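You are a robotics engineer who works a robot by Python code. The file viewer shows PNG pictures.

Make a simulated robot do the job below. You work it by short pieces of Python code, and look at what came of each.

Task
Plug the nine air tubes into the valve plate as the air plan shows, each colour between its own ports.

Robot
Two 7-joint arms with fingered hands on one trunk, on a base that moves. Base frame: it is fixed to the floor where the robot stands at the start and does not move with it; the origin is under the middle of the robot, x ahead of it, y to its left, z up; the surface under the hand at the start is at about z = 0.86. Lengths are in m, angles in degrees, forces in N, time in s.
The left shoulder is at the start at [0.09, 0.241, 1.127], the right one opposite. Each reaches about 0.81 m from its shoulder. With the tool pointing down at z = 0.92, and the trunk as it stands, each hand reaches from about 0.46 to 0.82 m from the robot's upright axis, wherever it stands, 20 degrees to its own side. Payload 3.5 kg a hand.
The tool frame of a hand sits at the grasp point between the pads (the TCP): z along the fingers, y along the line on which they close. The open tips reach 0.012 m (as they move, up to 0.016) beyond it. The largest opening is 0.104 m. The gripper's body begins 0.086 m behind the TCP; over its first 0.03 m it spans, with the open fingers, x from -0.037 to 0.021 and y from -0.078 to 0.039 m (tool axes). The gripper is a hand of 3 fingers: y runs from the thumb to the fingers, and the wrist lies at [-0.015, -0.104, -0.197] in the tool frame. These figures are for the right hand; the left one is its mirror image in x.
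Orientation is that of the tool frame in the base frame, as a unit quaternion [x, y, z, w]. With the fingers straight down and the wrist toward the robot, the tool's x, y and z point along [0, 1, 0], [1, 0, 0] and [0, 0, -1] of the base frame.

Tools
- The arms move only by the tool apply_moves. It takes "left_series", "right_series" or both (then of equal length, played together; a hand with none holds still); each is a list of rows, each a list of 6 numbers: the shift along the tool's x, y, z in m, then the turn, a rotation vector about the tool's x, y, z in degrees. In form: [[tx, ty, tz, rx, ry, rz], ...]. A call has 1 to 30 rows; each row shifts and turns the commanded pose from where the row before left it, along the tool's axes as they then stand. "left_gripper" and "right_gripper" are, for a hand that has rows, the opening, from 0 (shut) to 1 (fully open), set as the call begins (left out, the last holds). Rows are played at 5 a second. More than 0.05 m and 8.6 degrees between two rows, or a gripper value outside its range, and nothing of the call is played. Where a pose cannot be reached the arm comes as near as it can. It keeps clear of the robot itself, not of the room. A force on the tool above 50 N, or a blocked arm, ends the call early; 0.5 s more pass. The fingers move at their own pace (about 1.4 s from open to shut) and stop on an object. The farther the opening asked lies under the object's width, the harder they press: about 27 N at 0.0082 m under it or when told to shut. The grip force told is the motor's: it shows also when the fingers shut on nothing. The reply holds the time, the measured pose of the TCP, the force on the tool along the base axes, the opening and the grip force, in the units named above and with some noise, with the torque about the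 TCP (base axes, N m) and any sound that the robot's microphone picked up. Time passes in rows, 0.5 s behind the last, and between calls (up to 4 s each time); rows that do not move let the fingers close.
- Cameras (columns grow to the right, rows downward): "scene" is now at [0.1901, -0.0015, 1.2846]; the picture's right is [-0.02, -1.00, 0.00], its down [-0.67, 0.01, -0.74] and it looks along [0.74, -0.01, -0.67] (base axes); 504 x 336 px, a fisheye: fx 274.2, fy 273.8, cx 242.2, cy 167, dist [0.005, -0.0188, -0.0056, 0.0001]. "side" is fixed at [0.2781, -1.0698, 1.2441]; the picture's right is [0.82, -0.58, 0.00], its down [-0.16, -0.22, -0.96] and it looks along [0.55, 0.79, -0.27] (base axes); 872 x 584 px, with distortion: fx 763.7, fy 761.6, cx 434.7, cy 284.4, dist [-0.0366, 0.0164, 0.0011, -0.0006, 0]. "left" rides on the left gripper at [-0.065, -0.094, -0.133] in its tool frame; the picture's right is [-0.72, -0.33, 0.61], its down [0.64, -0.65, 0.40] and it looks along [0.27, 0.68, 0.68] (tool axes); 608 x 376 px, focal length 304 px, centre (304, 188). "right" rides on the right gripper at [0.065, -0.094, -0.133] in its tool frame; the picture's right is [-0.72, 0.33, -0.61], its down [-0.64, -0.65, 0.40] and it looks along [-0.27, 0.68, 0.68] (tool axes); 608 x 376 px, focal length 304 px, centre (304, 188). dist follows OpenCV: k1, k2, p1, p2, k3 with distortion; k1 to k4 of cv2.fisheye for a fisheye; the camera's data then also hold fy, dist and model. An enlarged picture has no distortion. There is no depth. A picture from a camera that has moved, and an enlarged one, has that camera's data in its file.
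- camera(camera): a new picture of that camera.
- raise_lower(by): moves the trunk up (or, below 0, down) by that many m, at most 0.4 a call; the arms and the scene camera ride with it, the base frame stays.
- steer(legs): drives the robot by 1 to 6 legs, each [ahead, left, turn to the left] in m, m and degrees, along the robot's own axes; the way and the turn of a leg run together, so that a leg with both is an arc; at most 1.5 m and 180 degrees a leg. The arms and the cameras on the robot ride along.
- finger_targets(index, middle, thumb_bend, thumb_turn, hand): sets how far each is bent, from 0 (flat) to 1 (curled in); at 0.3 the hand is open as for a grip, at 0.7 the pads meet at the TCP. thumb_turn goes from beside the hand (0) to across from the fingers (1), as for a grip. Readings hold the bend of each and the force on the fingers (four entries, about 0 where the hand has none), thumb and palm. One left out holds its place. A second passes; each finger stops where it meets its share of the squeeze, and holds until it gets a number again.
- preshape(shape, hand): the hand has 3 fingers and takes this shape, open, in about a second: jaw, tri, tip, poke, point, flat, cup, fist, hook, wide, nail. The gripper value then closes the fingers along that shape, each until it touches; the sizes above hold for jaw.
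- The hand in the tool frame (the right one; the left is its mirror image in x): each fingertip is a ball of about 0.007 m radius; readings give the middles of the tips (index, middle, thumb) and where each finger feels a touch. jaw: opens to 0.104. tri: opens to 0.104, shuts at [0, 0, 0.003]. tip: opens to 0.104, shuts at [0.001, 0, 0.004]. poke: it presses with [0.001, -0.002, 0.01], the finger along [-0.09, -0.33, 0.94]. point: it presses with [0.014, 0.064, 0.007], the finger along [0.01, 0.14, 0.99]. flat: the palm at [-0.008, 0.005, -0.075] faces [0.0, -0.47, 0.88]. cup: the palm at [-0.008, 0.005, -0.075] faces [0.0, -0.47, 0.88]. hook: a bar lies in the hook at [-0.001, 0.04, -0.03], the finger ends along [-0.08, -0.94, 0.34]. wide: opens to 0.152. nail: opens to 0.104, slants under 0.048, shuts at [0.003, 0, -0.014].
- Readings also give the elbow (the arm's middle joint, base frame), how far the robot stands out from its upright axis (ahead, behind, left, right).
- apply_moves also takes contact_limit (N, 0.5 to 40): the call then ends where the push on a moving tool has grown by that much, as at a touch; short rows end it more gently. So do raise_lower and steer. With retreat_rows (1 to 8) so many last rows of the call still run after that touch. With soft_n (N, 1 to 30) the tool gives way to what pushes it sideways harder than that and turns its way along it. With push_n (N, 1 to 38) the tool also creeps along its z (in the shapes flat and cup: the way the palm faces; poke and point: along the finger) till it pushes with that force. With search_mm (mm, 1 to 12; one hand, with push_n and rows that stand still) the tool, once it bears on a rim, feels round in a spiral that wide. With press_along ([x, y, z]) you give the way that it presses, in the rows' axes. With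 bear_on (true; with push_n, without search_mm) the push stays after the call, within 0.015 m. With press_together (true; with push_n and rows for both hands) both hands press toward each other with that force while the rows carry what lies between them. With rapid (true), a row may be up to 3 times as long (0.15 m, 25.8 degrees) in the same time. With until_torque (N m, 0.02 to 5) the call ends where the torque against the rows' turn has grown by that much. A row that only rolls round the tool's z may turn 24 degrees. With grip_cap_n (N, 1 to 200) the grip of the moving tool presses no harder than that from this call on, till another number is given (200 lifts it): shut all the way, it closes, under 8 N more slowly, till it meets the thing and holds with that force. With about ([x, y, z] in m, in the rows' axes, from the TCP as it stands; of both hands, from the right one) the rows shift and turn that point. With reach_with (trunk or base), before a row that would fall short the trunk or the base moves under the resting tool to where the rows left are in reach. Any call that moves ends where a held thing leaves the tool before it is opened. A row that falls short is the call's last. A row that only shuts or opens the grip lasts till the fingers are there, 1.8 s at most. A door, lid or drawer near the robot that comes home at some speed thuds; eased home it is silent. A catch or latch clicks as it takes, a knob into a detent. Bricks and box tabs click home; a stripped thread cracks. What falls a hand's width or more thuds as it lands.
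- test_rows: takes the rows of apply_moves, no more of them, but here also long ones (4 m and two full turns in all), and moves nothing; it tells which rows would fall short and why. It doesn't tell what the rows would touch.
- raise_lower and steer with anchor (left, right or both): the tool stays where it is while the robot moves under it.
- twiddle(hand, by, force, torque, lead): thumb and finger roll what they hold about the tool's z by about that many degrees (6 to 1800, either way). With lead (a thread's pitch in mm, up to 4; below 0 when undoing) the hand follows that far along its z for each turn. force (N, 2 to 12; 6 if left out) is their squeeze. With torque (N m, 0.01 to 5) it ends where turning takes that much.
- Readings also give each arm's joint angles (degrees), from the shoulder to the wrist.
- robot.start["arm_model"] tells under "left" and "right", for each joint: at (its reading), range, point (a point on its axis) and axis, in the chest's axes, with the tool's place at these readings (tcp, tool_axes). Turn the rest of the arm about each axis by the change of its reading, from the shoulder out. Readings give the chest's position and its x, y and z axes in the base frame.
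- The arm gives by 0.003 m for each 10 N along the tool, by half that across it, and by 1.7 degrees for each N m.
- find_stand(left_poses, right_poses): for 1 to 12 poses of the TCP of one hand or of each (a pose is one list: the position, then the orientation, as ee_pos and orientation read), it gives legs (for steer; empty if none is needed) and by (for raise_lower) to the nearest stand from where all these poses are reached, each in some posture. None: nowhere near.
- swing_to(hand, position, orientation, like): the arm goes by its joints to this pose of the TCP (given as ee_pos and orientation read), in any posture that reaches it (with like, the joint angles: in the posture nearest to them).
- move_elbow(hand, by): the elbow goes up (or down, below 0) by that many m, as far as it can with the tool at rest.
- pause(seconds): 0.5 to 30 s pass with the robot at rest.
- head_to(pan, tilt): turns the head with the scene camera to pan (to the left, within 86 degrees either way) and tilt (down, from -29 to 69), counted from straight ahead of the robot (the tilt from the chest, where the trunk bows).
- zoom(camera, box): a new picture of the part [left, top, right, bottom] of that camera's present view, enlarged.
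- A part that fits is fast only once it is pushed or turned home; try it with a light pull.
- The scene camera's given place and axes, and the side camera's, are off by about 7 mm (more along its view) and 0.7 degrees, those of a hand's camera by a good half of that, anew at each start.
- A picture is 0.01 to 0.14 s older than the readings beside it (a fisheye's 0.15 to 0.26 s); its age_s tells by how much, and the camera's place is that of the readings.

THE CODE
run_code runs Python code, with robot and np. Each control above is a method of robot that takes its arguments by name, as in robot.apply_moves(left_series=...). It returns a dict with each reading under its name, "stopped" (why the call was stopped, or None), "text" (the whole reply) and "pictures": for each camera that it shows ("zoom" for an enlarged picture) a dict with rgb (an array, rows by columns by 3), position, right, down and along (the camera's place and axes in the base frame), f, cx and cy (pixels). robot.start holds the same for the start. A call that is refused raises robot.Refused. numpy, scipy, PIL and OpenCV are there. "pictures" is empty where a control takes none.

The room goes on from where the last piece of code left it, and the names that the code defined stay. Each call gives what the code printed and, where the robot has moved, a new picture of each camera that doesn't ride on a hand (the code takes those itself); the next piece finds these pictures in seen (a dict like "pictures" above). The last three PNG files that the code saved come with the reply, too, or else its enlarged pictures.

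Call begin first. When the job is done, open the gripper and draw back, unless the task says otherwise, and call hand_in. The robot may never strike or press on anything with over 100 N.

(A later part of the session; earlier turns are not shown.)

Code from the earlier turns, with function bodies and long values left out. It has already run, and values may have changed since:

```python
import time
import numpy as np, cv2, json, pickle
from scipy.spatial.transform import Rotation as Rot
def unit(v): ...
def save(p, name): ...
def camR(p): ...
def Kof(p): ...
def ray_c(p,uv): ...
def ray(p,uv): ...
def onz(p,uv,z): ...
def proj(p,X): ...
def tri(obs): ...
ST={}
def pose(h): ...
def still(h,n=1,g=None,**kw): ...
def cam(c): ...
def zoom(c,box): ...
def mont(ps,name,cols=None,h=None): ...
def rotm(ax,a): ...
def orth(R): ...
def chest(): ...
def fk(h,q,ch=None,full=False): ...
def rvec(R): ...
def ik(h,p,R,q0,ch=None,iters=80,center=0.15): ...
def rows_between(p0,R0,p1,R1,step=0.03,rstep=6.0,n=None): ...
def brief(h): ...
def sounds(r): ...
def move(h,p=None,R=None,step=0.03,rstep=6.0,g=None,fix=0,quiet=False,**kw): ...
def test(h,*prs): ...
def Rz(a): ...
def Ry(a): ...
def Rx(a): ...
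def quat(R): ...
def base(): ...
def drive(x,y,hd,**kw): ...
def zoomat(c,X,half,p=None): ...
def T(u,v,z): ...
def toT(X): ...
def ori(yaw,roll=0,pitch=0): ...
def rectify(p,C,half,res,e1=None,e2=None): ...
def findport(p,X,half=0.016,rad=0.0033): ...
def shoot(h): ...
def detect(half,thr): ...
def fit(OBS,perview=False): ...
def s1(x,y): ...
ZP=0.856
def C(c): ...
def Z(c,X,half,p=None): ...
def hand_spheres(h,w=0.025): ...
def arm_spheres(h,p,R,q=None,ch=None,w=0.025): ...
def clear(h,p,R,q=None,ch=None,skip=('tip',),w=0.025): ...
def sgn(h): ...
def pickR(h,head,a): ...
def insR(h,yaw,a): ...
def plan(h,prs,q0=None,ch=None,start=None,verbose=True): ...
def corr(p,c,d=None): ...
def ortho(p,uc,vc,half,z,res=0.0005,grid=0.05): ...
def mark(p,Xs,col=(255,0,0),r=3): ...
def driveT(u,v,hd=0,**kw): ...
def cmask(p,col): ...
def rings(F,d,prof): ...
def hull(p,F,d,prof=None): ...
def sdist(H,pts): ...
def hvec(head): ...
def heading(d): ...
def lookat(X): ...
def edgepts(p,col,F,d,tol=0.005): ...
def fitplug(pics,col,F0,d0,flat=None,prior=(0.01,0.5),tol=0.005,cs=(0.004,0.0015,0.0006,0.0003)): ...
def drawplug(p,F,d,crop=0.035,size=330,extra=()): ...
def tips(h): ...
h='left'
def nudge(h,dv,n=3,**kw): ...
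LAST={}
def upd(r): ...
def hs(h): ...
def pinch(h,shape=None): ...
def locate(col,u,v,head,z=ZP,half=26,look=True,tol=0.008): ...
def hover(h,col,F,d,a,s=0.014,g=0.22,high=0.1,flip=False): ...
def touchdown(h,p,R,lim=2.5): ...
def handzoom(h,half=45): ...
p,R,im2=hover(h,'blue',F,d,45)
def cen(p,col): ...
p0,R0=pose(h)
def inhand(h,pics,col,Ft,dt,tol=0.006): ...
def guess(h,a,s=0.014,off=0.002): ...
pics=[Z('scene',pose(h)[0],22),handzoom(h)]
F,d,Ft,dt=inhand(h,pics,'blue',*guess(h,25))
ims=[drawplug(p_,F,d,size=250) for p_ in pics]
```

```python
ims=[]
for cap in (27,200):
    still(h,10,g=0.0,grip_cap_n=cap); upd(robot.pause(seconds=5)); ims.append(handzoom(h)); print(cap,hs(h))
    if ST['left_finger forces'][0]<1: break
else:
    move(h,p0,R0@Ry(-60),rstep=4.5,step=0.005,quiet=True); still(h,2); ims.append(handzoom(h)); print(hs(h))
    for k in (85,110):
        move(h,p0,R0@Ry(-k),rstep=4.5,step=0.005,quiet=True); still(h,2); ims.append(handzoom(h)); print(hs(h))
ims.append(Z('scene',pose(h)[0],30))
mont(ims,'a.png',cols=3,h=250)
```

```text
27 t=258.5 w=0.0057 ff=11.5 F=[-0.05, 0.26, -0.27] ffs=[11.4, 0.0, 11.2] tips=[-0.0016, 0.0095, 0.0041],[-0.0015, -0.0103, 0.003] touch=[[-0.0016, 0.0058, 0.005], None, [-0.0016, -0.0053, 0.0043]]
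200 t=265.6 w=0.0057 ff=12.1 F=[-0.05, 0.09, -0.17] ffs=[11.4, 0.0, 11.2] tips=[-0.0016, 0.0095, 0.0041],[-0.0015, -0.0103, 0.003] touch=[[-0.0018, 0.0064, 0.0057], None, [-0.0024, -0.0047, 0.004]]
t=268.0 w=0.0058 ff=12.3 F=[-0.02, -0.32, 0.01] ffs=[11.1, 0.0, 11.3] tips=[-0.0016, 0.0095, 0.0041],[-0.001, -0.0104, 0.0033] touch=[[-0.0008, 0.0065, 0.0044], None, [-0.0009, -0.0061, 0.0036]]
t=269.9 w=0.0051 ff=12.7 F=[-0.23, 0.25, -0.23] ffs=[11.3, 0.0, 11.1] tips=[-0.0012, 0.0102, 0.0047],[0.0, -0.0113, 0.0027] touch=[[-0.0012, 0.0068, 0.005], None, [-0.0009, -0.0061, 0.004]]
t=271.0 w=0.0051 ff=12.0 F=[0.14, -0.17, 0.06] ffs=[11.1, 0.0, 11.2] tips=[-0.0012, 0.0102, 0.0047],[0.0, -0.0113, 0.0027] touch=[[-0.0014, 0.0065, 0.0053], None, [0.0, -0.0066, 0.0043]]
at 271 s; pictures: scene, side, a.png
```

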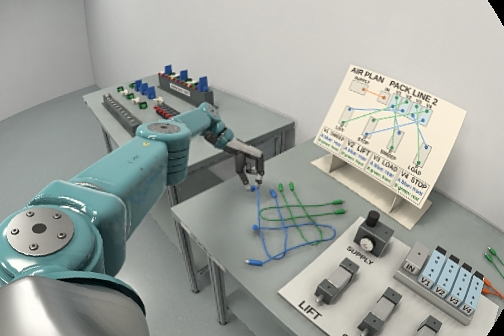

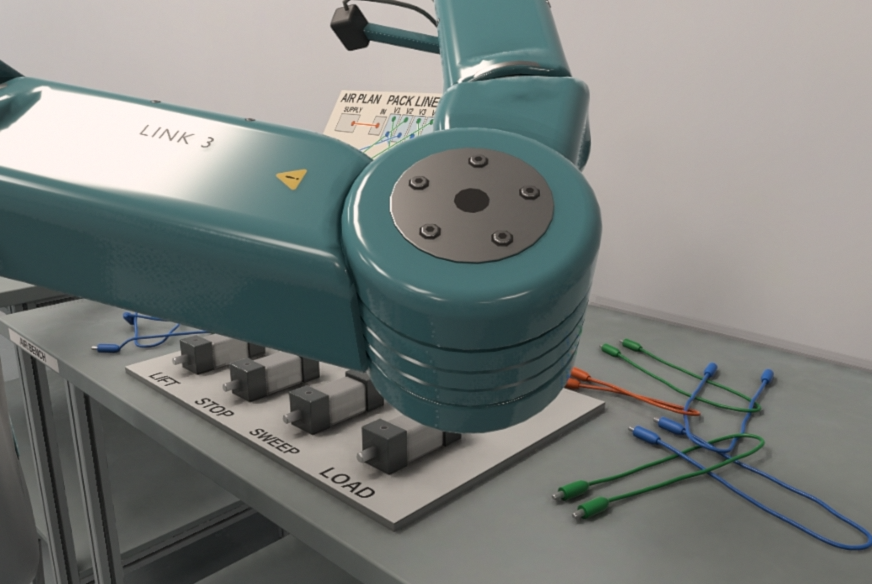

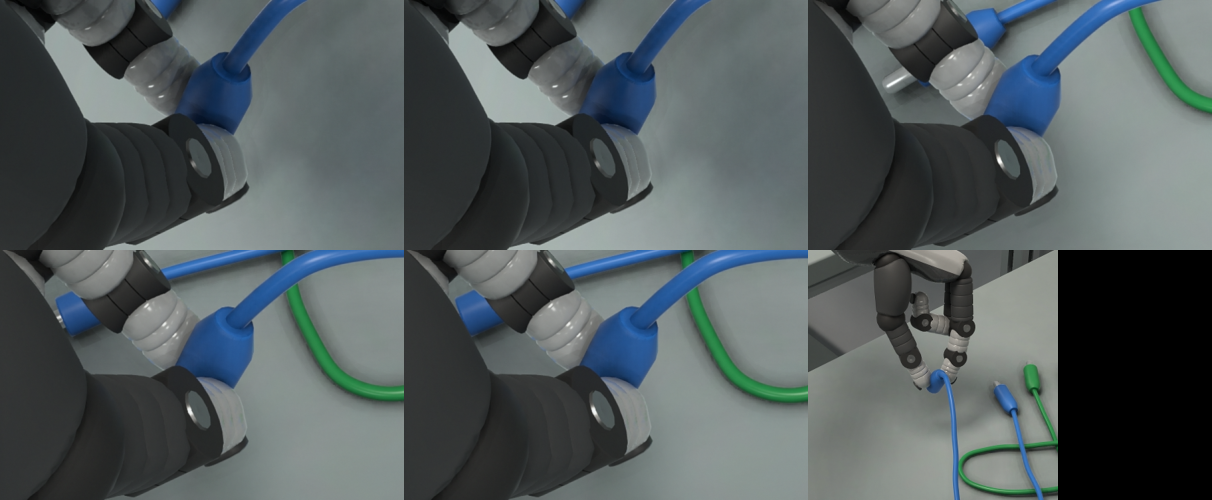

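```python
print(brief(h),ST['left_elbow']); print(np.degrees(rvec(R0.T@pose(h)[1])))
print(test(h,(p0,R0@Ry(-90))))
print(plan(h,[(p0,R0@Ry(-90))]))
```

```text
left p=[0.5854 0.2156 0.9124] z=[-0.1  -0.43 -0.9 ] y=[ 0.98 -0.22 -0.  ] F=[0.5, -0.4, -0.7] w=0.0051 ff=12.0 q=[78.3, 50.3, -85.7, 15.0, 142.0, -80.2, -60.7] [0.3441, 0.1167, 1.1482]
[  0.0332 -71.4149  -0.4223]
left hand would fall short: row 1 (row 1: the arm is stretched; short by 0.004 m and 18.0 degrees; the last pose is in reach with the trunk moved by -0.15 m; with reach_with the robot looks for a place from which the rows are in reach)
left fingertips at the last pose, as now bent (base frame): [[0.596, 0.212, 0.91], [0.596, 0.264, 0.949], [0.576, 0.218, 0.91]]
err 0.1692 margin 12 (0.06, 'wrist', 'benchL') [  78.   54.  -43.   19.  108. -103.  -56.]
[(np.float64(0.1692016485082209), 12.152637594464863, (0.06, 'wrist', 'benchL'), array([  78.,   54.,  -43.,   19.,  108., -103.,  -56.]))]
at 271 s; pictures: scene, side
```

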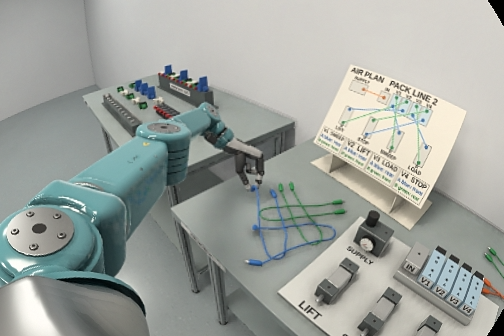

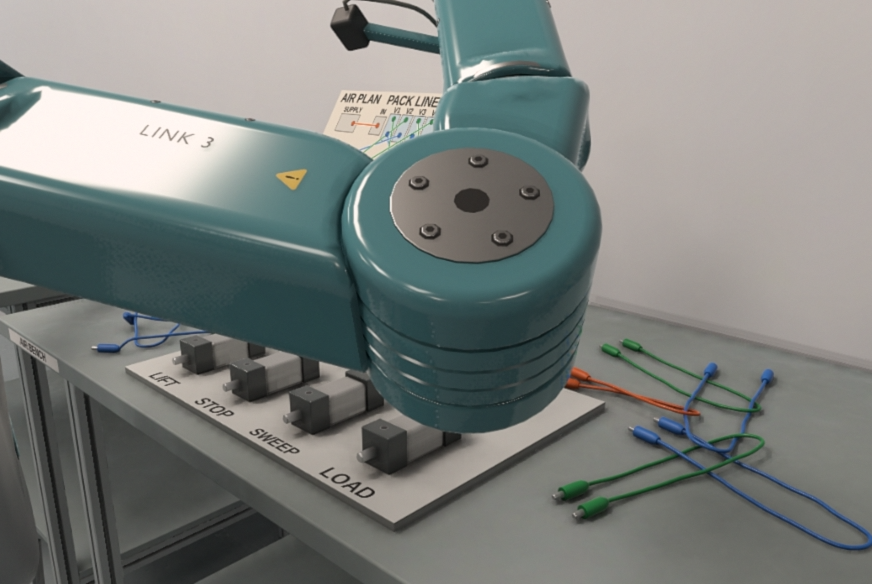

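```python
lib10 = r'''
class Stop(Exception): pass
def go(h,p=None,R=None,minclear=0.012,skip=('tip',),**kw):
    "checked move"
    p0,R0=pose(h); p=p0 if p is None else np.array(p,float); R=R0 if R is None else R
    t=test(h,(p,R)).split('\n')[0]
    if 'every row' not in t: raise Stop('reach: '+t)
    rv=rvec(R0.T@R); n=max(1,int(np.ceil(max(np.linalg.norm(p-p0)/0.02,np.linalg.norm(rv)/0.1)))); q=np.array(ST[h+'_joint angles'],float); wc=(9,)
    for i in range(1,n+1):
        pi=p0+(p-p0)*i/n; Ri=R0@Rot.from_rotvec(rv*i/n).as_matrix(); q,e,m=ik(h,pi,Ri,q,iters=10,center=0)
        wc=min(wc,clear(h,pi,Ri,q,skip=skip))
    if wc[0]<minclear: raise Stop('clearance %s'%(wc,))
    r=move(h,p,R,**kw)
    if r['stopped'] and 'contact_limit' not in kw: raise Stop(r['stopped'])
    return r
def held(h): return ST[h+'_finger forces'][0]>1 and ST[h+'_finger forces'][4]>1
def mapL(u=0.64,v=0.0,half=0.2,zh=75,res=0.0006):
    lookat(T(u,v,0.86)); return ortho(Z('scene',T(u,v,0.86),zh),u,v,half,0.854,res)
'''
open('lib10.py','w').write(lib10); exec(lib10)
Rl=R0@Ry(-20)
go(h,p0-[0,0,0.02],Rl,rstep=4.5,step=0.005)
r=move(h,p0-[0,0,0.06],Rl,step=0.002,contact_limit=2.5,quiet=True); print(r['stopped'],tips(h))
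nudge(h,[0,0,0.001],1); still(h,5,g=0.22)
go(h,pose(h)[0]+[0,0,0.08],step=0.02)
go(h,T(0.5,-0.15,1.12),ori(0,-20,0))
save(mapL(),'a.png')
```

```text
stopped in row 17 (left hand): the force on the tool changed by as much as was asked; the commanded pose now lies on the row's line, as far along as the tool got [[0.5968 0.2174 0.862 ]
 [0.5809 0.2008 0.923 ]
 [0.5774 0.2208 0.8635]]
at 286 s; pictures: scene, side, a.png
```

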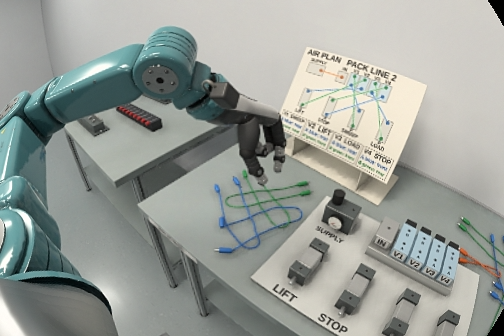

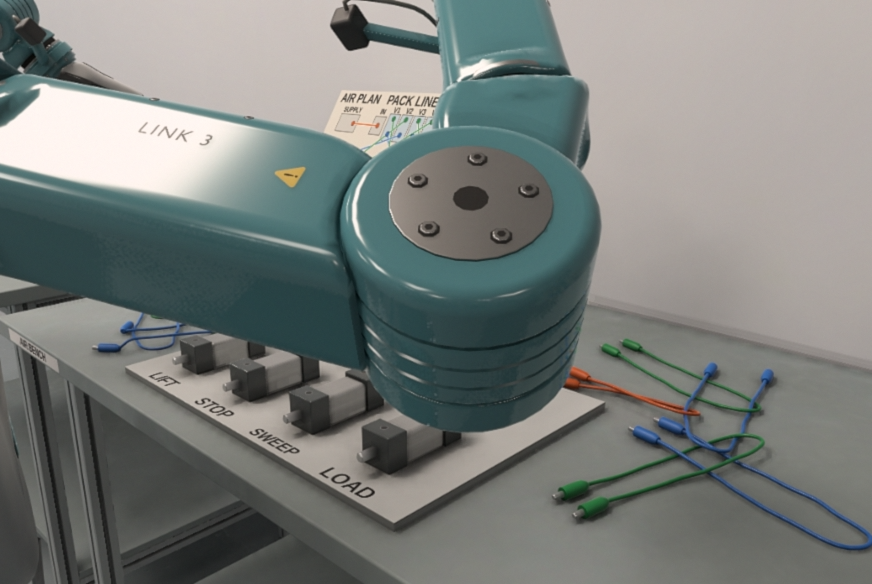

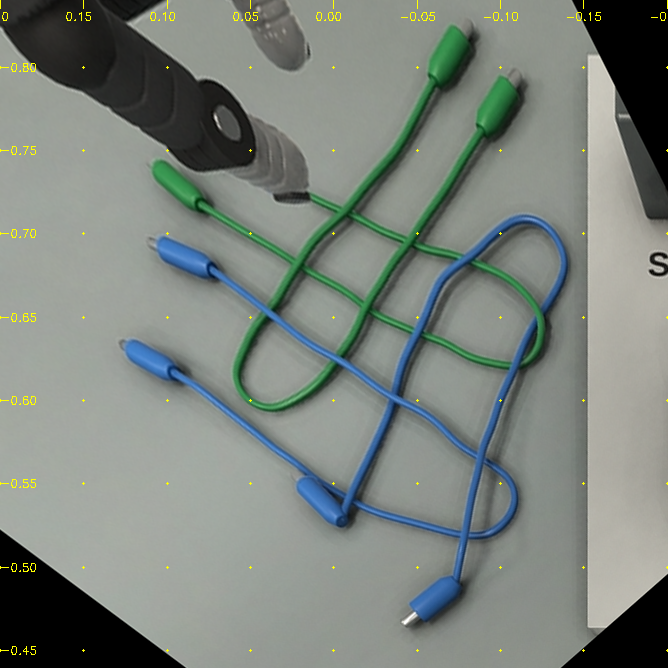

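```python
lib11 = r'''
def hover(h,col,F,d,a,s=0.014,g=0.22,high=0.1,flip=False,via=None):
    R=pickR(h,heading(d),a) if not flip else pickR(h,heading(d)+180,-a)
    p=F-d*s-R@pinch(h)
    t=test(h,*([(p+[0,0,high],R)] if high else []),(p,R)).split('\n')[0]
    if 'every row' not in t: raise Stop('reach: '+t)
    c=clear(h,p,R,skip=('tip','fing','thumb')); print('clear at pick',c)
    if c[0]<0.01: raise Stop('clearance')
    if high: go(h,p+[0,0,high],R,g=g,quiet=True)
    go(h,p+[0,0,0.03],R,g=g,fix=1,quiet=True)
    zb=Z(h,F-d*0.015,55); F1,d1,q=fitplug([zb],col,F,d,flat=F[2],tol=0.004)
    print('hand cam diff',toT(F1-F),round(heading(d1)-heading(d),1),q)
    if q[0][1]>0.55 and np.linalg.norm(F1-F)<0.005: F=(F+F1)/2
    return F-d*s-R@pinch(h),R,drawplug(zb,F1,d1)
def grab(h,p,R,cap=4,cap2=30,press=0.0005):
    touchdown(h,p,R); nudge(h,[0,0,-press],2)
    still(h,10,g=0.0,grip_cap_n=cap); print(hs(h))
    p0,R0=pose(h); move(h,p0+[0,0,0.012],R0,step=0.004,quiet=True); im=[handzoom(h)]
    if not held(h): raise Stop('no hold')
    for c in (10,18,cap2):
        if c<=cap2: still(h,6,g=0.0,grip_cap_n=c)
    print(hs(h)); im.append(handzoom(h))
    if not held(h): raise Stop('lost hold')
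    return im
'''
open('lib11.py','w').write(lib11); exec(lib11)
F,d,im1=locate('blue',0.481,-0.062,131)
p,R,im2=hover(h,'blue',F,d,32)
im=grab(h,p,R)
mont([im1,im2]+im,'a.png',h=280)
```

```text
plug [ 0.4811 -0.0625  0.856 ] 128.7 [(232, 0.93)]
clear at pick (0.0215, 'cam', 'cyl0')
hand cam diff [-0.0006 -0.0007  0.    ] 0.0 [(260, 0.95)]
down True [0.8588 0.8602]
t=298.3 w=0.0056 ff=3.9 F=[0.59, 0.36, 2.91] ffs=[6.8, 0.0, 4.2] tips=[-0.0001, 0.0118, 0.0057],[0.0003, -0.0103, 0.0029] touch=[[-0.0015, 0.0108, 0.0068], None, [-0.0015, -0.0055, 0.0056]]
t=303.3 w=0.0065 ff=12.2 F=[0.31, 0.19, -0.39] ffs=[11.3, 0.1, 10.0] tips=[-0.0021, 0.0107, 0.0035],[-0.0003, -0.0105, 0.0029] touch=[[-0.002, 0.0074, 0.0046], None, [-0.0015, -0.0051, 0.0053]]
at 303 s; pictures: scene, side, a.png
```

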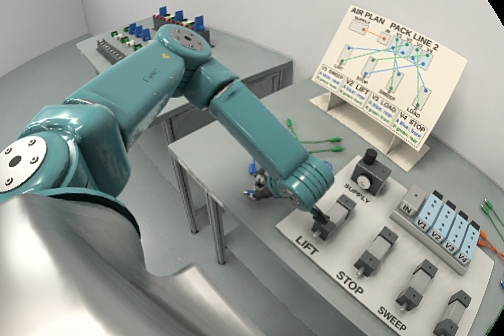

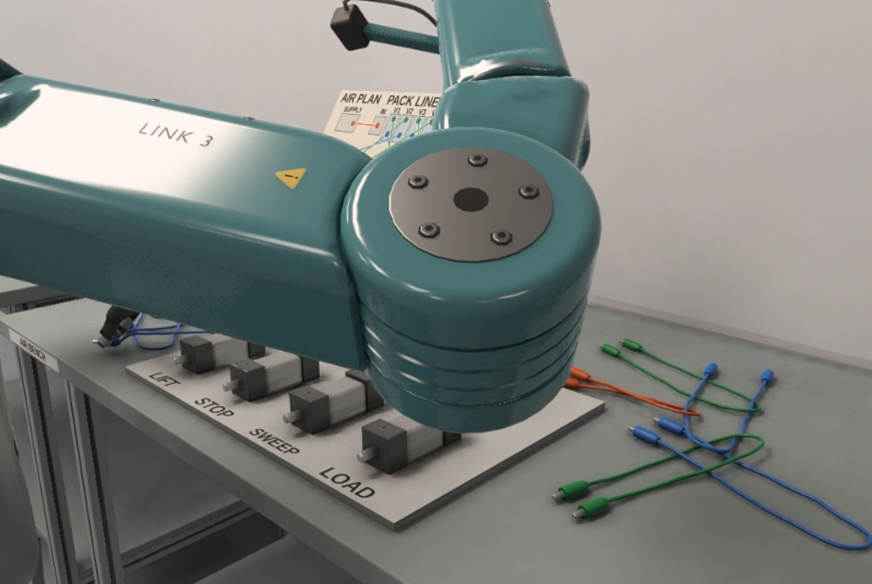

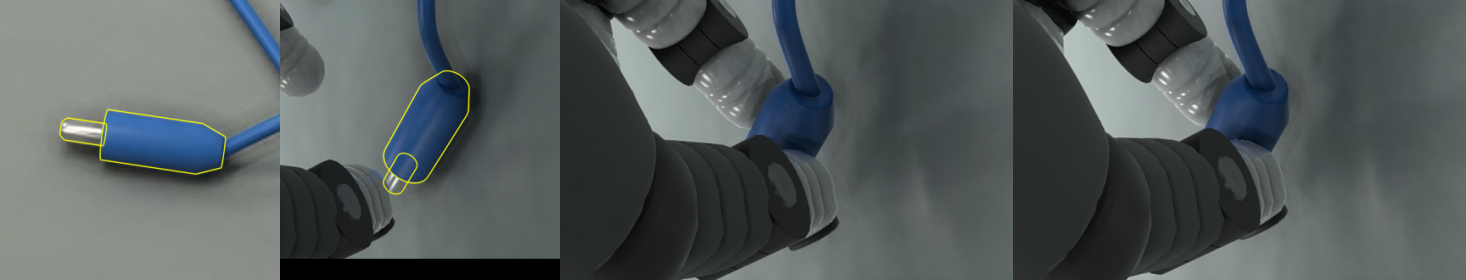

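```python
go(h,pose(h)[0]+[0,0,0.08],step=0.015)
go(h,T(0.60,-0.04,1.10),pickR(h,85,40),step=0.015,rstep=4); print(hs(h))
lookat(T(0.62,0,0.95)); ims=[Z('scene',T(0.62,-0.02,0.93),85)]
go(h,T(0.60,-0.04,1.22),pickR(h,75,50),step=0.015,rstep=4); print(hs(h),brief(h))
ims.append(Z('scene',T(0.62,-0.02,0.95),85)); ims.append(handzoom(h))
mont(ims,'a.png',h=420)
```

```text
off left 0.0033 0.3 []
t=308.5 w=0.0066 ff=12.2 F=[-0.5, 0.4, -0.1] ffs=[10.0, 0.0, 9.6] tips=[-0.0021, 0.0107, 0.0035],[-0.0016, -0.0101, 0.003] touch=[[-0.0024, 0.0071, 0.005], None, [-0.0019, -0.0053, 0.0048]]
STOPPED left stopped in row 1 (left hand): the held thing left the tool; the commanded pose is now the measured one
Traceback (most recent call last):
  File "code38", line 4, in <module>
    go(h,T(0.60,-0.04,1.22),pickR(h,75,50),step=0.015,rstep=4); print(hs(h),brief(h))
    ~~^^^^^^^^^^^^^^^^^^^^^^^^^^^^^^^^^^^^^^^^^^^^^^^^^^^^^^^^
Stop: stopped in row 1 (left hand): the held thing left the tool; the commanded pose is now the measured one
at 311 s; pictures: scene, side, 389_zoom.png
```

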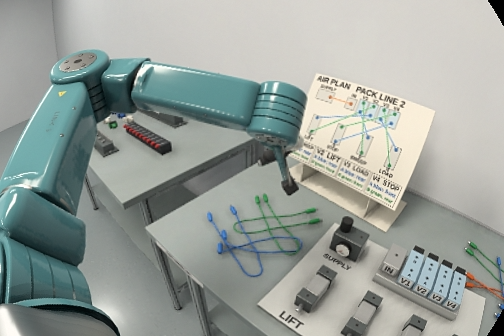

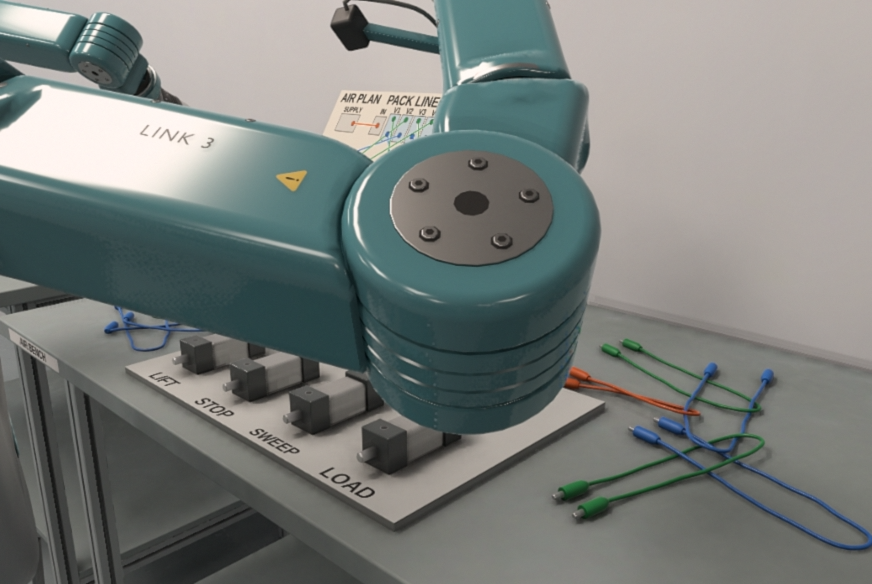

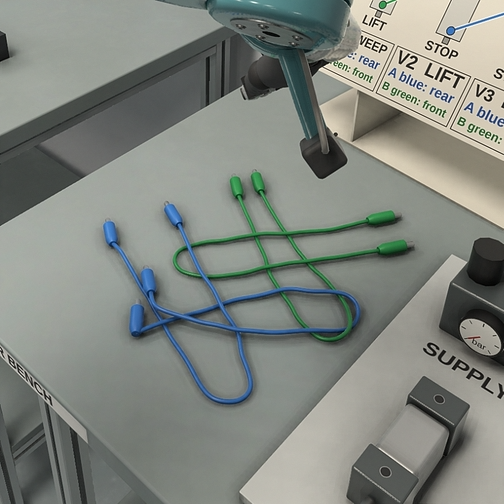

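```python
still(h,3,g=0.3)
upd(robot.preshape(shape='nail',hand=h)); still(h,6,g=0.22)
go(h,T(0.52,-0.18,1.12),ori(0,-10,0))
im0=mapL()
F,d,im1=locate('blue',0.622,0.108,60)
p,R,im2=hover(h,'blue',F,d,40,s=0.013)
im=grab(h,p,R,cap=5,cap2=0,press=0.0007)
save(im0,'b.png')
mont([im1,im2]+im,'a.png',h=280)
```

```text
plug [0.622 0.108 0.856] 60.0 [(0, 0)]
clear at pick (0.0193, 'mid', 'table')
hand cam diff [0. 0. 0.] 0.0 [(0, 0)]
off left 0.0035 0.5 []
down True [0.8677 0.8694]
t=332.0 w=0.0002 ff=4.4 F=[-0.38, 0.03, 4.91] ffs=[5.5, 0.1, 0.0] tips=[-0.0034, 0.0026, -0.0146],[-0.0029, -0.0076, -0.0159] touch=[[-0.0065, 0.0212, -0.0133], None, None]
Traceback (most recent call last):
  File "code39", line 7, in <module>
    im=grab(h,p,R,cap=5,cap2=0,press=0.0007)
Stop: no hold
at 333 s; pictures: scene, side, 403_zoom.png, 411_zoom.png, 418_zoom.png
```

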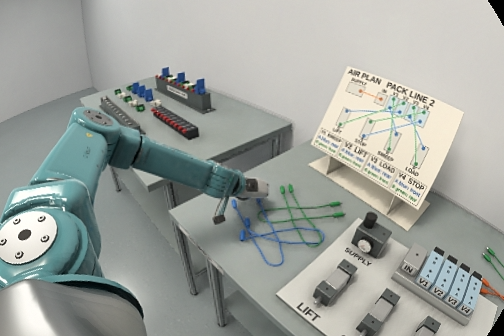

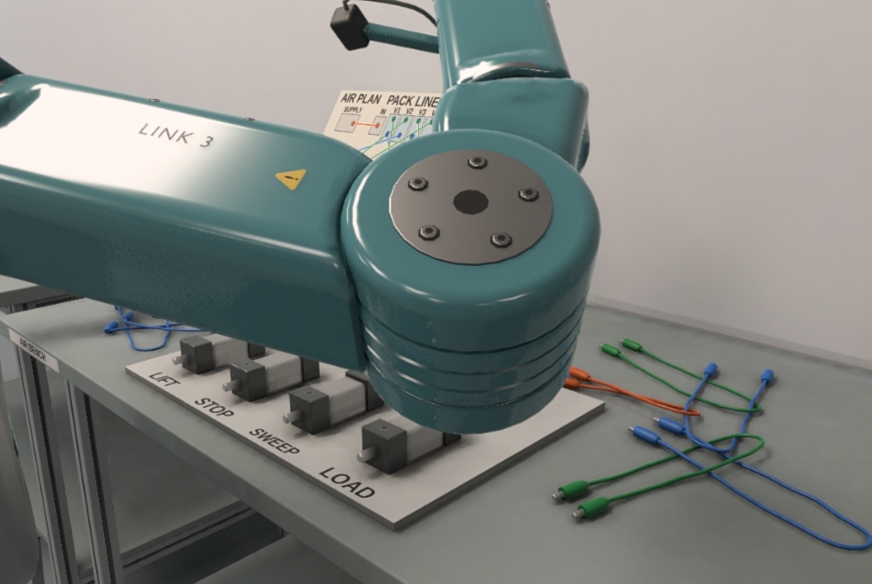

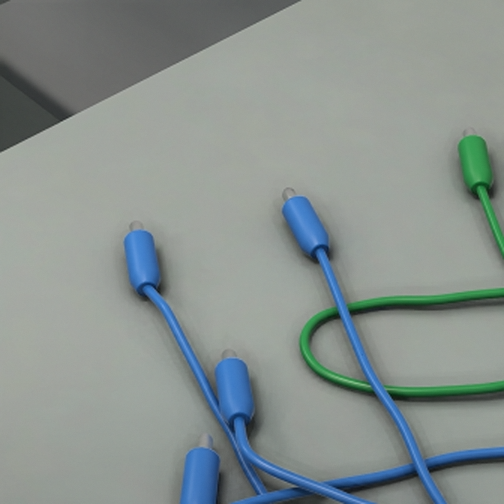

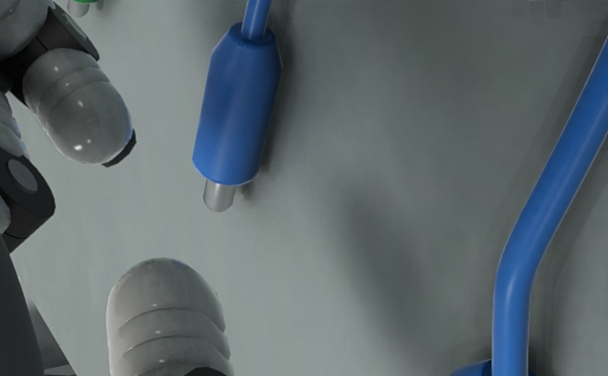

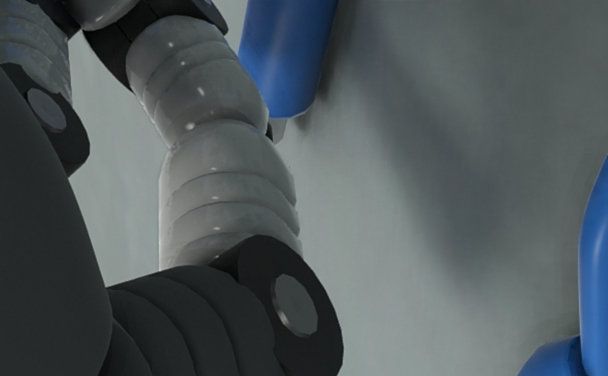

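```python
lib12 = r'''
def findplugs(p,z=ZP,cols=('blue','green','orange'),region=None):
    out=[]
    for col in cols:
        m=cmask(p,col).astype(np.uint8); o,dd=ray(p,(p['cx'],p['cy'])); X0=onz(p,(m.shape[1]/2,m.shape[0]/2),z); sc=p['f']/((X0-p['position'])@p['along'])
        k=max(3,int(0.008*sc)|1); op=cv2.morphologyEx(m,cv2.MORPH_OPEN,cv2.getStructuringElement(cv2.MORPH_ELLIPSE,(k,k)))
        n,lab,st,ce=cv2.connectedComponentsWithStats(op)
        for i in range(1,n):
            if st[i,4]<0.00011*sc*sc*0.6: continue
            M=onz(p,ce[i]+0.5,z); t=toT(M)
            if region and not(region[0]<t[0]<region[1] and region[2]<t[1]<region[3]): continue
            pts,s2=edgepts(p,col,M+hvec(0)*0.014,hvec(0),tol=0.012)
            if len(pts)<10: continue
            pts=pts[np.linalg.norm(pts-ce[i],axis=1)<0.02*s2]
            if len(pts)<10: continue
            sco=[]
            for hd in range(0,360,10):
                d=hvec(hd); s=sdist(hull(p,M+d*0.0145,d),pts)/s2; sco.append(np.mean(np.minimum(np.abs(s),0.003)))
            hd=10*int(np.argmin(sco)); best=None
            for h2 in(hd,hd+180):
                d=hvec(h2); F,d,q=fitplug([p],col,M+d*0.0145,d,flat=z,tol=0.004,cs=(0.002,0.0008,0.0004))
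                def cov(X,r):
                    u=proj(p,X); rr=max(1,int(r*s2)); a=m[max(0,int(u[1])-rr):int(u[1])+rr+1,max(0,int(u[0])-rr):int(u[0])+rr+1]; return a.mean() if a.size else 0
                score=q[0][1]+0.4*cov(F-d*0.037,0.002)-0.4*cov(F+d*0.008,0.002)
                if best is None or score>best[0]: best=(score,F,d,q[0][1])
            if best[3]>0.4: out.append(dict(col=col,F=best[1],d=best[2],q=best[3]))
    return out
def survey(u,v,zh=60,half=0.18,res=0.0006,look=True,**kw):
    if look: lookat(T(u,v,0.86))
    p=Z('scene',T(u,v,0.86),zh); L=findplugs(p,**kw); im=ortho(p,u,v,half,0.856,res); n=im.shape[0]
    px=lambda X:(int((v-toT(X)[1])/res+n/2),int((u-toT(X)[0])/res+n/2))
    for i,a in enumerate(L):
        M=a['F']-a['d']*0.015; print(i,a['col'],toT(M)[:2].round(3),round(heading(a['d'])),a['q'])
        cv2.arrowedLine(im,px(M),px(M+a['d']*0.035),(255,0,0),1,cv2.LINE_AA,tipLength=0.2); cv2.putText(im,str(i),px(M+a['d']*0.045),0,0.55,(255,0,0),2)
    return L,im
def locate(col,u,v=None,head=None,z=ZP,half=26,look=True,tol=0.006):
    if isinstance(col,dict):
        a=col; col=a['col']; M=a['F']-a['d']*0.015; d=a['d']; z=M[2]
    else: M=T(u,v,z); d=hvec(head)
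    if look: lookat(M)
    p=Z('scene',M,half)
    F,d,q=fitplug([p],col,M+d*0.015,d,flat=z,tol=tol); F,d,q=fitplug([p],col,F,d,flat=z,tol=0.002)
    print('plug',toT(F-d*0.015),round(heading(d),1),q)
    if q[0][1]<0.55: save(drawplug(p,F,d,0.06,400),'a.png'); raise Stop('poor fit')
    return F,d,drawplug(p,F,d)
'''
open('lib12.py','w').write(lib12); exec(lib12)
still(h,3,g=0.22)
go(h,pose(h)[0]+[0,0,0.1],minclear=0.0); go(h,T(0.50,-0.2,1.14),ori(0,-10,0))
t=time.time(); L,im=survey(0.65,0.0,zh=70,half=0.2); print(time.time()-t); save(im,'a.png')
```

```text
off left 0.0033 0.4 []
0 blue [0.648 0.101] 63 0.69
1 blue [0.52  0.022] 45 0.68
2 green [0.758 0.068] 50 0.78
3 green [0.734 0.081] 51 0.75
9.929849863052368
at 340 s; pictures: scene, side, a.png
```

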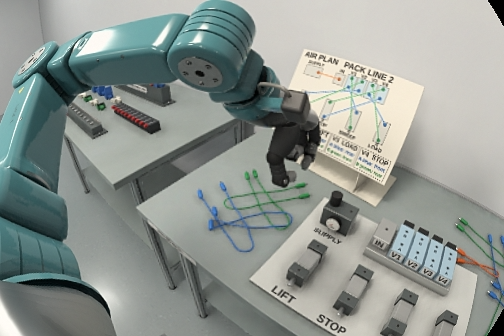

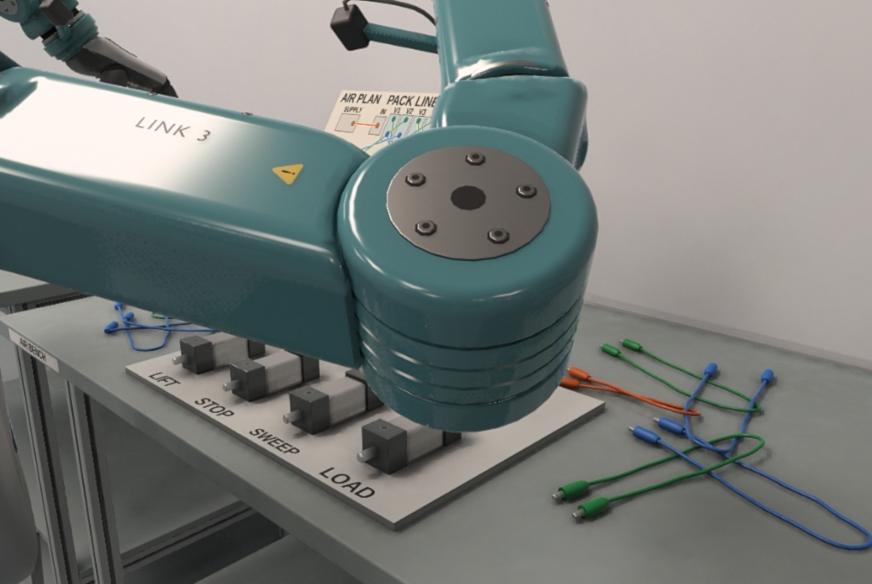

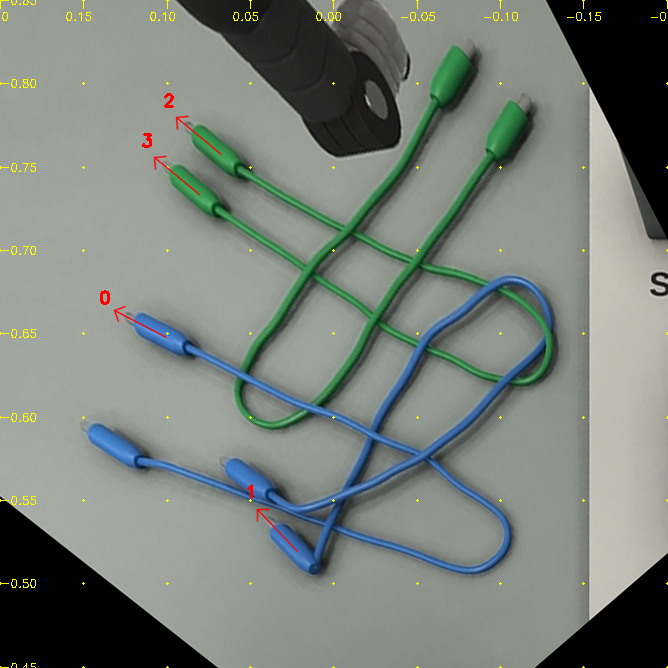

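```python
F,d,im1=locate('blue',0.583,0.132,58)
p,R,im2=hover(h,'blue',F,d,40,s=0.013)
im=grab(h,p,R,cap=5,cap2=0,press=0.0007)
for cap in (12,20,30):
    still(h,8,g=0.0,grip_cap_n=cap); upd(robot.pause(seconds=3)); im.append(handzoom(h)); print(cap,hs(h))
    if not held(h): break
mont([im1,im2]+im[1:],'a.png',h=250,cols=3)
```

```text
plug [0.5812 0.1298 0.856 ] 57.4 [(160, 0.91)]
clear at pick (0.0193, 'mid', 'table')
hand cam diff [-0.0028 -0.0016  0.    ] -0.7 [(260, 0.95)]
down True [0.8577 0.8578]
t=352.2 w=0.0074 ff=4.9 F=[0.25, 0.03, 2.21] ffs=[7.2, 0.0, 5.7] tips=[-0.0029, 0.0101, -0.013],[-0.0034, -0.0142, -0.0149] touch=[[-0.003, 0.005, -0.01], None, [-0.0022, -0.008, -0.0127]]
Traceback (most recent call last):
  File "code41", line 3, in <module>
    im=grab(h,p,R,cap=5,cap2=0,press=0.0007)
Refused: 0 is not a number from 1 to 200
at 353 s; pictures: scene, side, 431_zoom.png, 439_zoom.png, 446_zoom.png
```

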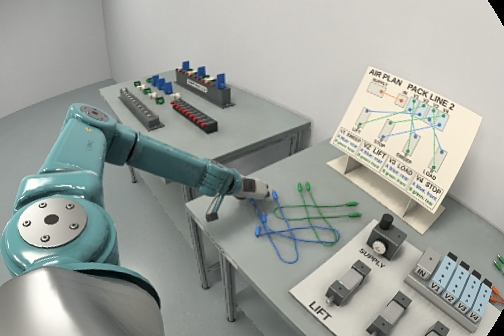

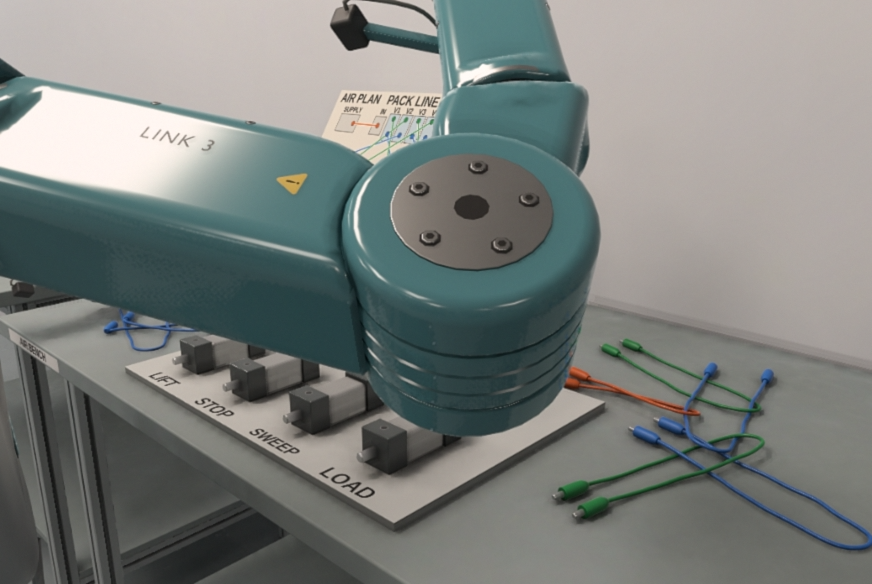

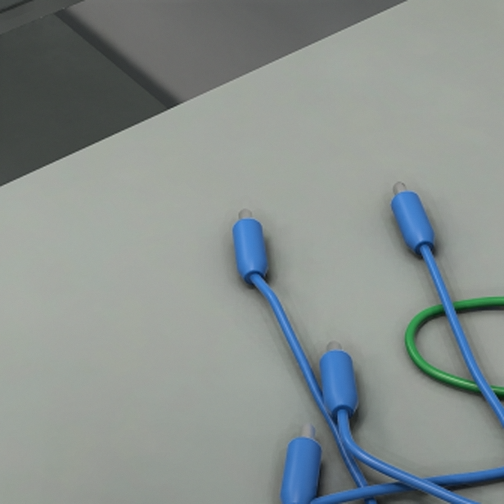

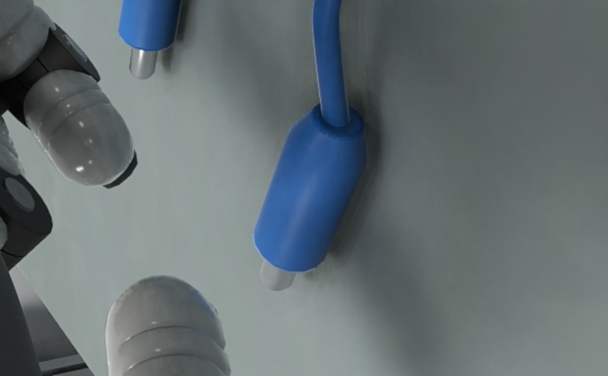

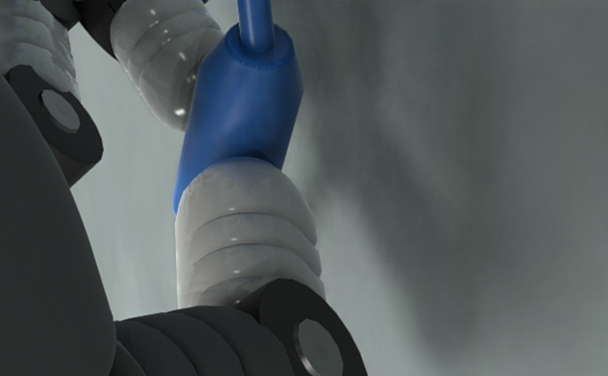

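```python
def avgtouch(h,n=6):
    Tt=[]
    for i in range(n):
        still(h,1); t=LAST.get(h+'_touch')
        if t and t[0] and t[2]: Tt.append([t[0],t[2]])
    return np.mean(Tt,0).round(4).tolist() if Tt else None
im=[handzoom(h)]; print(hs(h),avgtouch(h))
for cap in (12,20,30):
    still(h,8,g=0.0,grip_cap_n=cap); upd(robot.pause(seconds=3)); im.append(handzoom(h)); print(cap,hs(h),avgtouch(h))
    if not held(h): break
mont(im,'a.png',h=280,cols=2)
```

```text
t=353.4 w=0.008 ff=3.4 F=[-0.4, -0.7, -0.8] ffs=[2.9, 0.0, 3.0] tips=[-0.0029, 0.0101, -0.013],[-0.0034, -0.0142, -0.0149] touch=[[-0.0024, 0.0053, -0.0117], None, [-0.0037, -0.0082, -0.0133]] [[-0.003, 0.0051, -0.0123], [-0.0039, -0.0079, -0.0129]]
12 t=359.9 w=0.007 ff=4.9 F=[-0.03, -0.07, -0.14] ffs=[5.4, 0.0, 5.1] tips=[-0.0043, 0.0104, -0.0128],[-0.0019, -0.0146, -0.015] touch=[[-0.0004, 0.0038, -0.0096], None, [-0.0029, -0.0089, -0.0121]] [[-0.0015, 0.0038, -0.01], [-0.0032, -0.0082, -0.0113]]
20 t=366.5 w=0.0063 ff=8.8 F=[-0.06, 0.0, -0.29] ffs=[8.5, 0.0, 8.2] tips=[-0.0025, 0.0095, -0.0136],[-0.0022, -0.0137, -0.0157] touch=[[-0.0012, 0.0034, -0.0088], None, [-0.001, -0.0082, -0.0101]] [[-0.001, 0.0037, -0.0089], [-0.0008, -0.0083, -0.01]]
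30 t=373.0 w=0.0062 ff=13.0 F=[-0.09, -0.06, -0.2] ffs=[10.9, 0.0, 10.7] tips=[-0.0042, 0.0092, -0.0131],[-0.0038, -0.0135, -0.0149] touch=[[-0.0007, 0.0034, -0.0099], None, [-0.0005, -0.0074, -0.0102]] [[-0.001, 0.0042, -0.0088], [-0.001, -0.0081, -0.0099]]
at 375 s; pictures: scene, side, a.png
```

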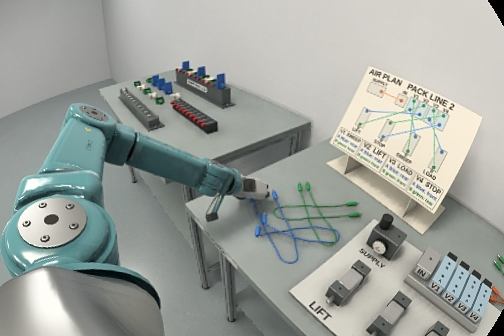

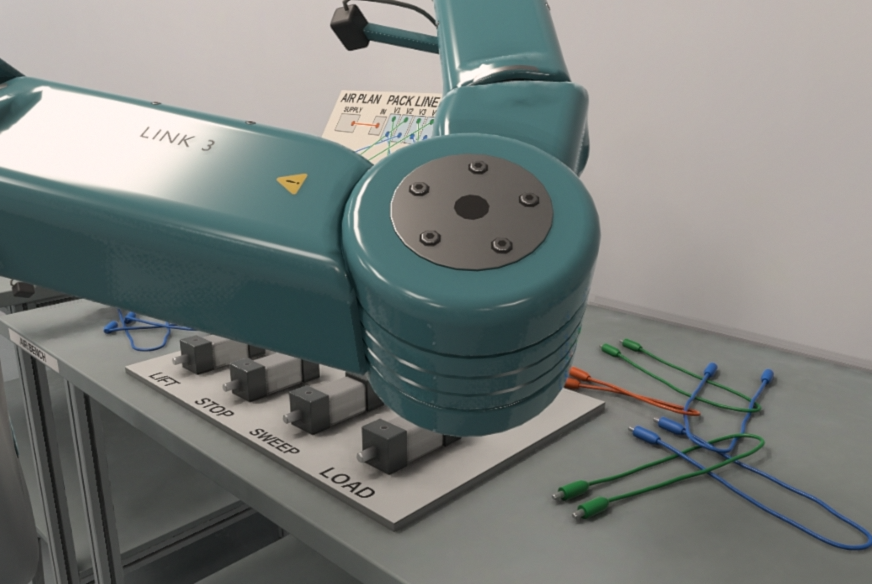

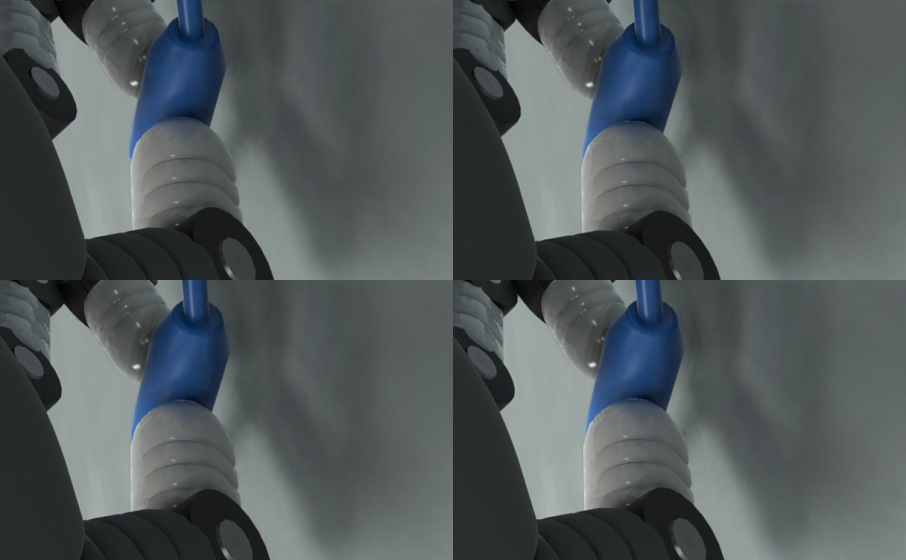

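```python
im=[]
p0,R0=pose(h)
go(h,p0+[0,0,0.025],quiet=True)
for k in range(2):
    go(h,p0+[0,0,0.025]+T(0.02,-0.06,0),quiet=True); go(h,p0+[0,0,0.025]+T(0,0.01,0),quiet=True)
print(hs(h)); im.append(handzoom(h))
go(h,T(0.58,0.07,0.915),ori(-10,0,0),quiet=True); print(hs(h)); im.append(handzoom(h))
go(h,T(0.57,0.03,0.915),insR(h,15,40),quiet=True); print(hs(h),brief(h)); im.append(handzoom(h))
upd(robot.pause(seconds=10)); print(hs(h))
lookat(pose(h)[0]); pics=[Z('scene',pose(h)[0],22),handzoom(h)]
F,d,Ft,dt=inhand(h,pics,'blue',*guess(h,40,0.013))
mont(im+[drawplug(p_,F,d,size=280) for p_ in pics],'a.png',h=280,cols=3)
```

```text
t=380.3 w=0.0059 ff=12.1 F=[-0.4, 0.0, -0.3] ffs=[11.0, 0.1, 10.9] tips=[-0.0031, 0.0092, -0.0127],[-0.0033, -0.0135, -0.0156] touch=[[-0.0018, 0.0046, -0.0089], None, [0.0002, -0.0079, -0.0092]]
t=382.4 w=0.0057 ff=12.4 F=[-0.2, -0.4, -0.2] ffs=[10.8, 0.0, 10.8] tips=[-0.0031, 0.0092, -0.0127],[-0.0047, -0.0139, -0.0139] touch=[[-0.0023, 0.004, -0.0088], None, [-0.0017, -0.009, -0.0088]]
t=385.5 w=0.0058 ff=12.1 F=[-0.1, 0.8, -0.3] ffs=[10.2, 0.0, 10.3] tips=[-0.0037, 0.0085, -0.0129],[-0.0027, -0.0145, -0.0136] touch=[[-0.0006, 0.0038, -0.0086], None, [-0.001, -0.0096, -0.0092]] left p=[0.5538 0.1372 0.914 ] z=[ 0.33 -0.69 -0.64] y=[0.9  0.44 0.  ] F=[-0.1, 0.8, -0.3] w=0.0058 ff=12.1 q=[21.2, 83.7, -44.3, 86.9, 165.0, -24.9, -32.0]
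t=395.7 w=0.0058 ff=11.9 F=[0.12, 0.06, -0.2] ffs=[10.8, 0.0, 11.1] tips=[-0.005, 0.0094, -0.0129],[-0.0026, -0.0121, -0.0146] touch=[[-0.0019, 0.0041, -0.0088], None, [-0.0014, -0.0075, -0.0088]]
in hand: a=33 ytilt=2 s=11.8 off=7.5 offy=0.2 tilt=8 [(180, 0.71), (260, 0.75)]
at 397 s; pictures: scene, side, a.png
```

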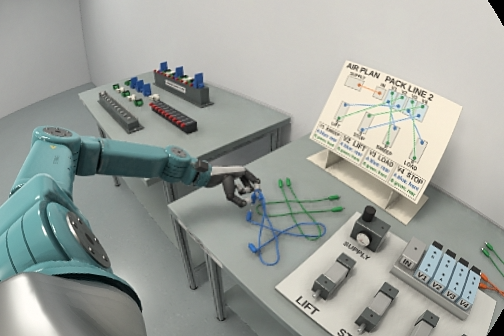

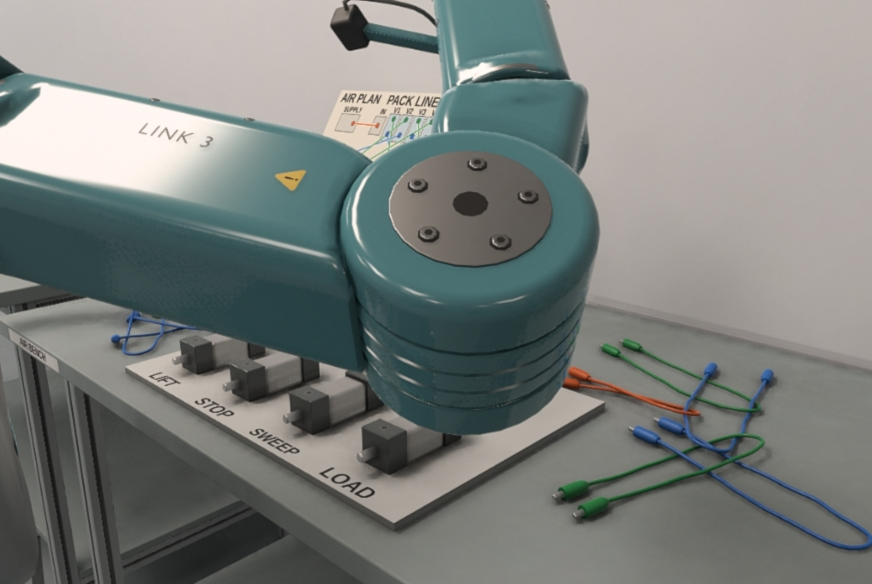

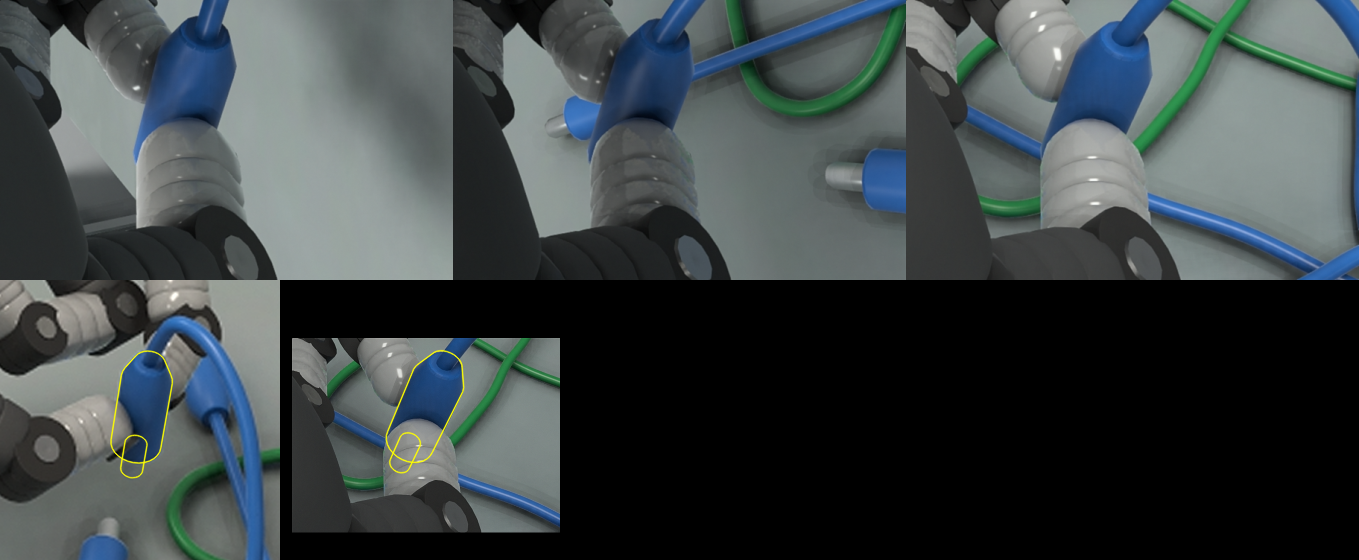

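```python
def armclear(h):
    p,R=pose(h); return clear(h,p,R,np.array(ST[h+'_joint angles']),skip=('tip','fing','thumb','mid','palm'))
print(armclear('left'),ST['left_elbow'])
PARKR=(T(0.60,-0.66,1.33),ori(20,10,-25))
go('right',*PARKR); print(ST['right_elbow'])
go(h,T(0.56,-0.03,1.02),insR(h,15,40),step=0.02); print(hs(h))
go(h,T(0.57,-0.12,1.08),insR(h,20,40),step=0.02); print(hs(h),brief(h),armclear(h))
lookat(T(0.6,-0.1,0.9)); mont([Z('scene',T(0.6,-0.08,0.92),85),handzoom(h)],'a.png',h=420)
```

```text
(0.1157, 'wrist', 'table') [0.161, 0.1687, 1.1709]
[0.5157, -0.7806, 1.2202]
t=400.9 w=0.0059 ff=12.5 F=[-0.2, 0.0, -0.8] ffs=[10.7, 0.1, 10.9] tips=[-0.005, 0.0094, -0.0129],[-0.0045, -0.013, -0.0146] touch=[[-0.0052, 0.0041, -0.0097], None, [-0.0017, -0.0087, -0.0083]]
t=402.7 w=0.0059 ff=12.3 F=[0.5, 0.1, -0.5] ffs=[10.2, 0.1, 10.3] tips=[-0.005, 0.0094, -0.0129],[-0.0046, -0.0132, -0.0154] touch=[[-0.0042, 0.0032, -0.0092], None, [-0.0017, -0.0083, -0.0084]] left p=[ 0.5818 -0.013   1.0801] z=[ 0.39 -0.66 -0.64] y=[ 0.86  0.51 -0.  ] F=[0.5, 0.1, -0.5] w=0.0059 ff=12.3 q=[-5.6, 123.0, -11.6, 128.0, 144.2, 9.8, 27.3] (0.281, 'wrist', 'table')
at 404 s; pictures: scene, side, a.png
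```

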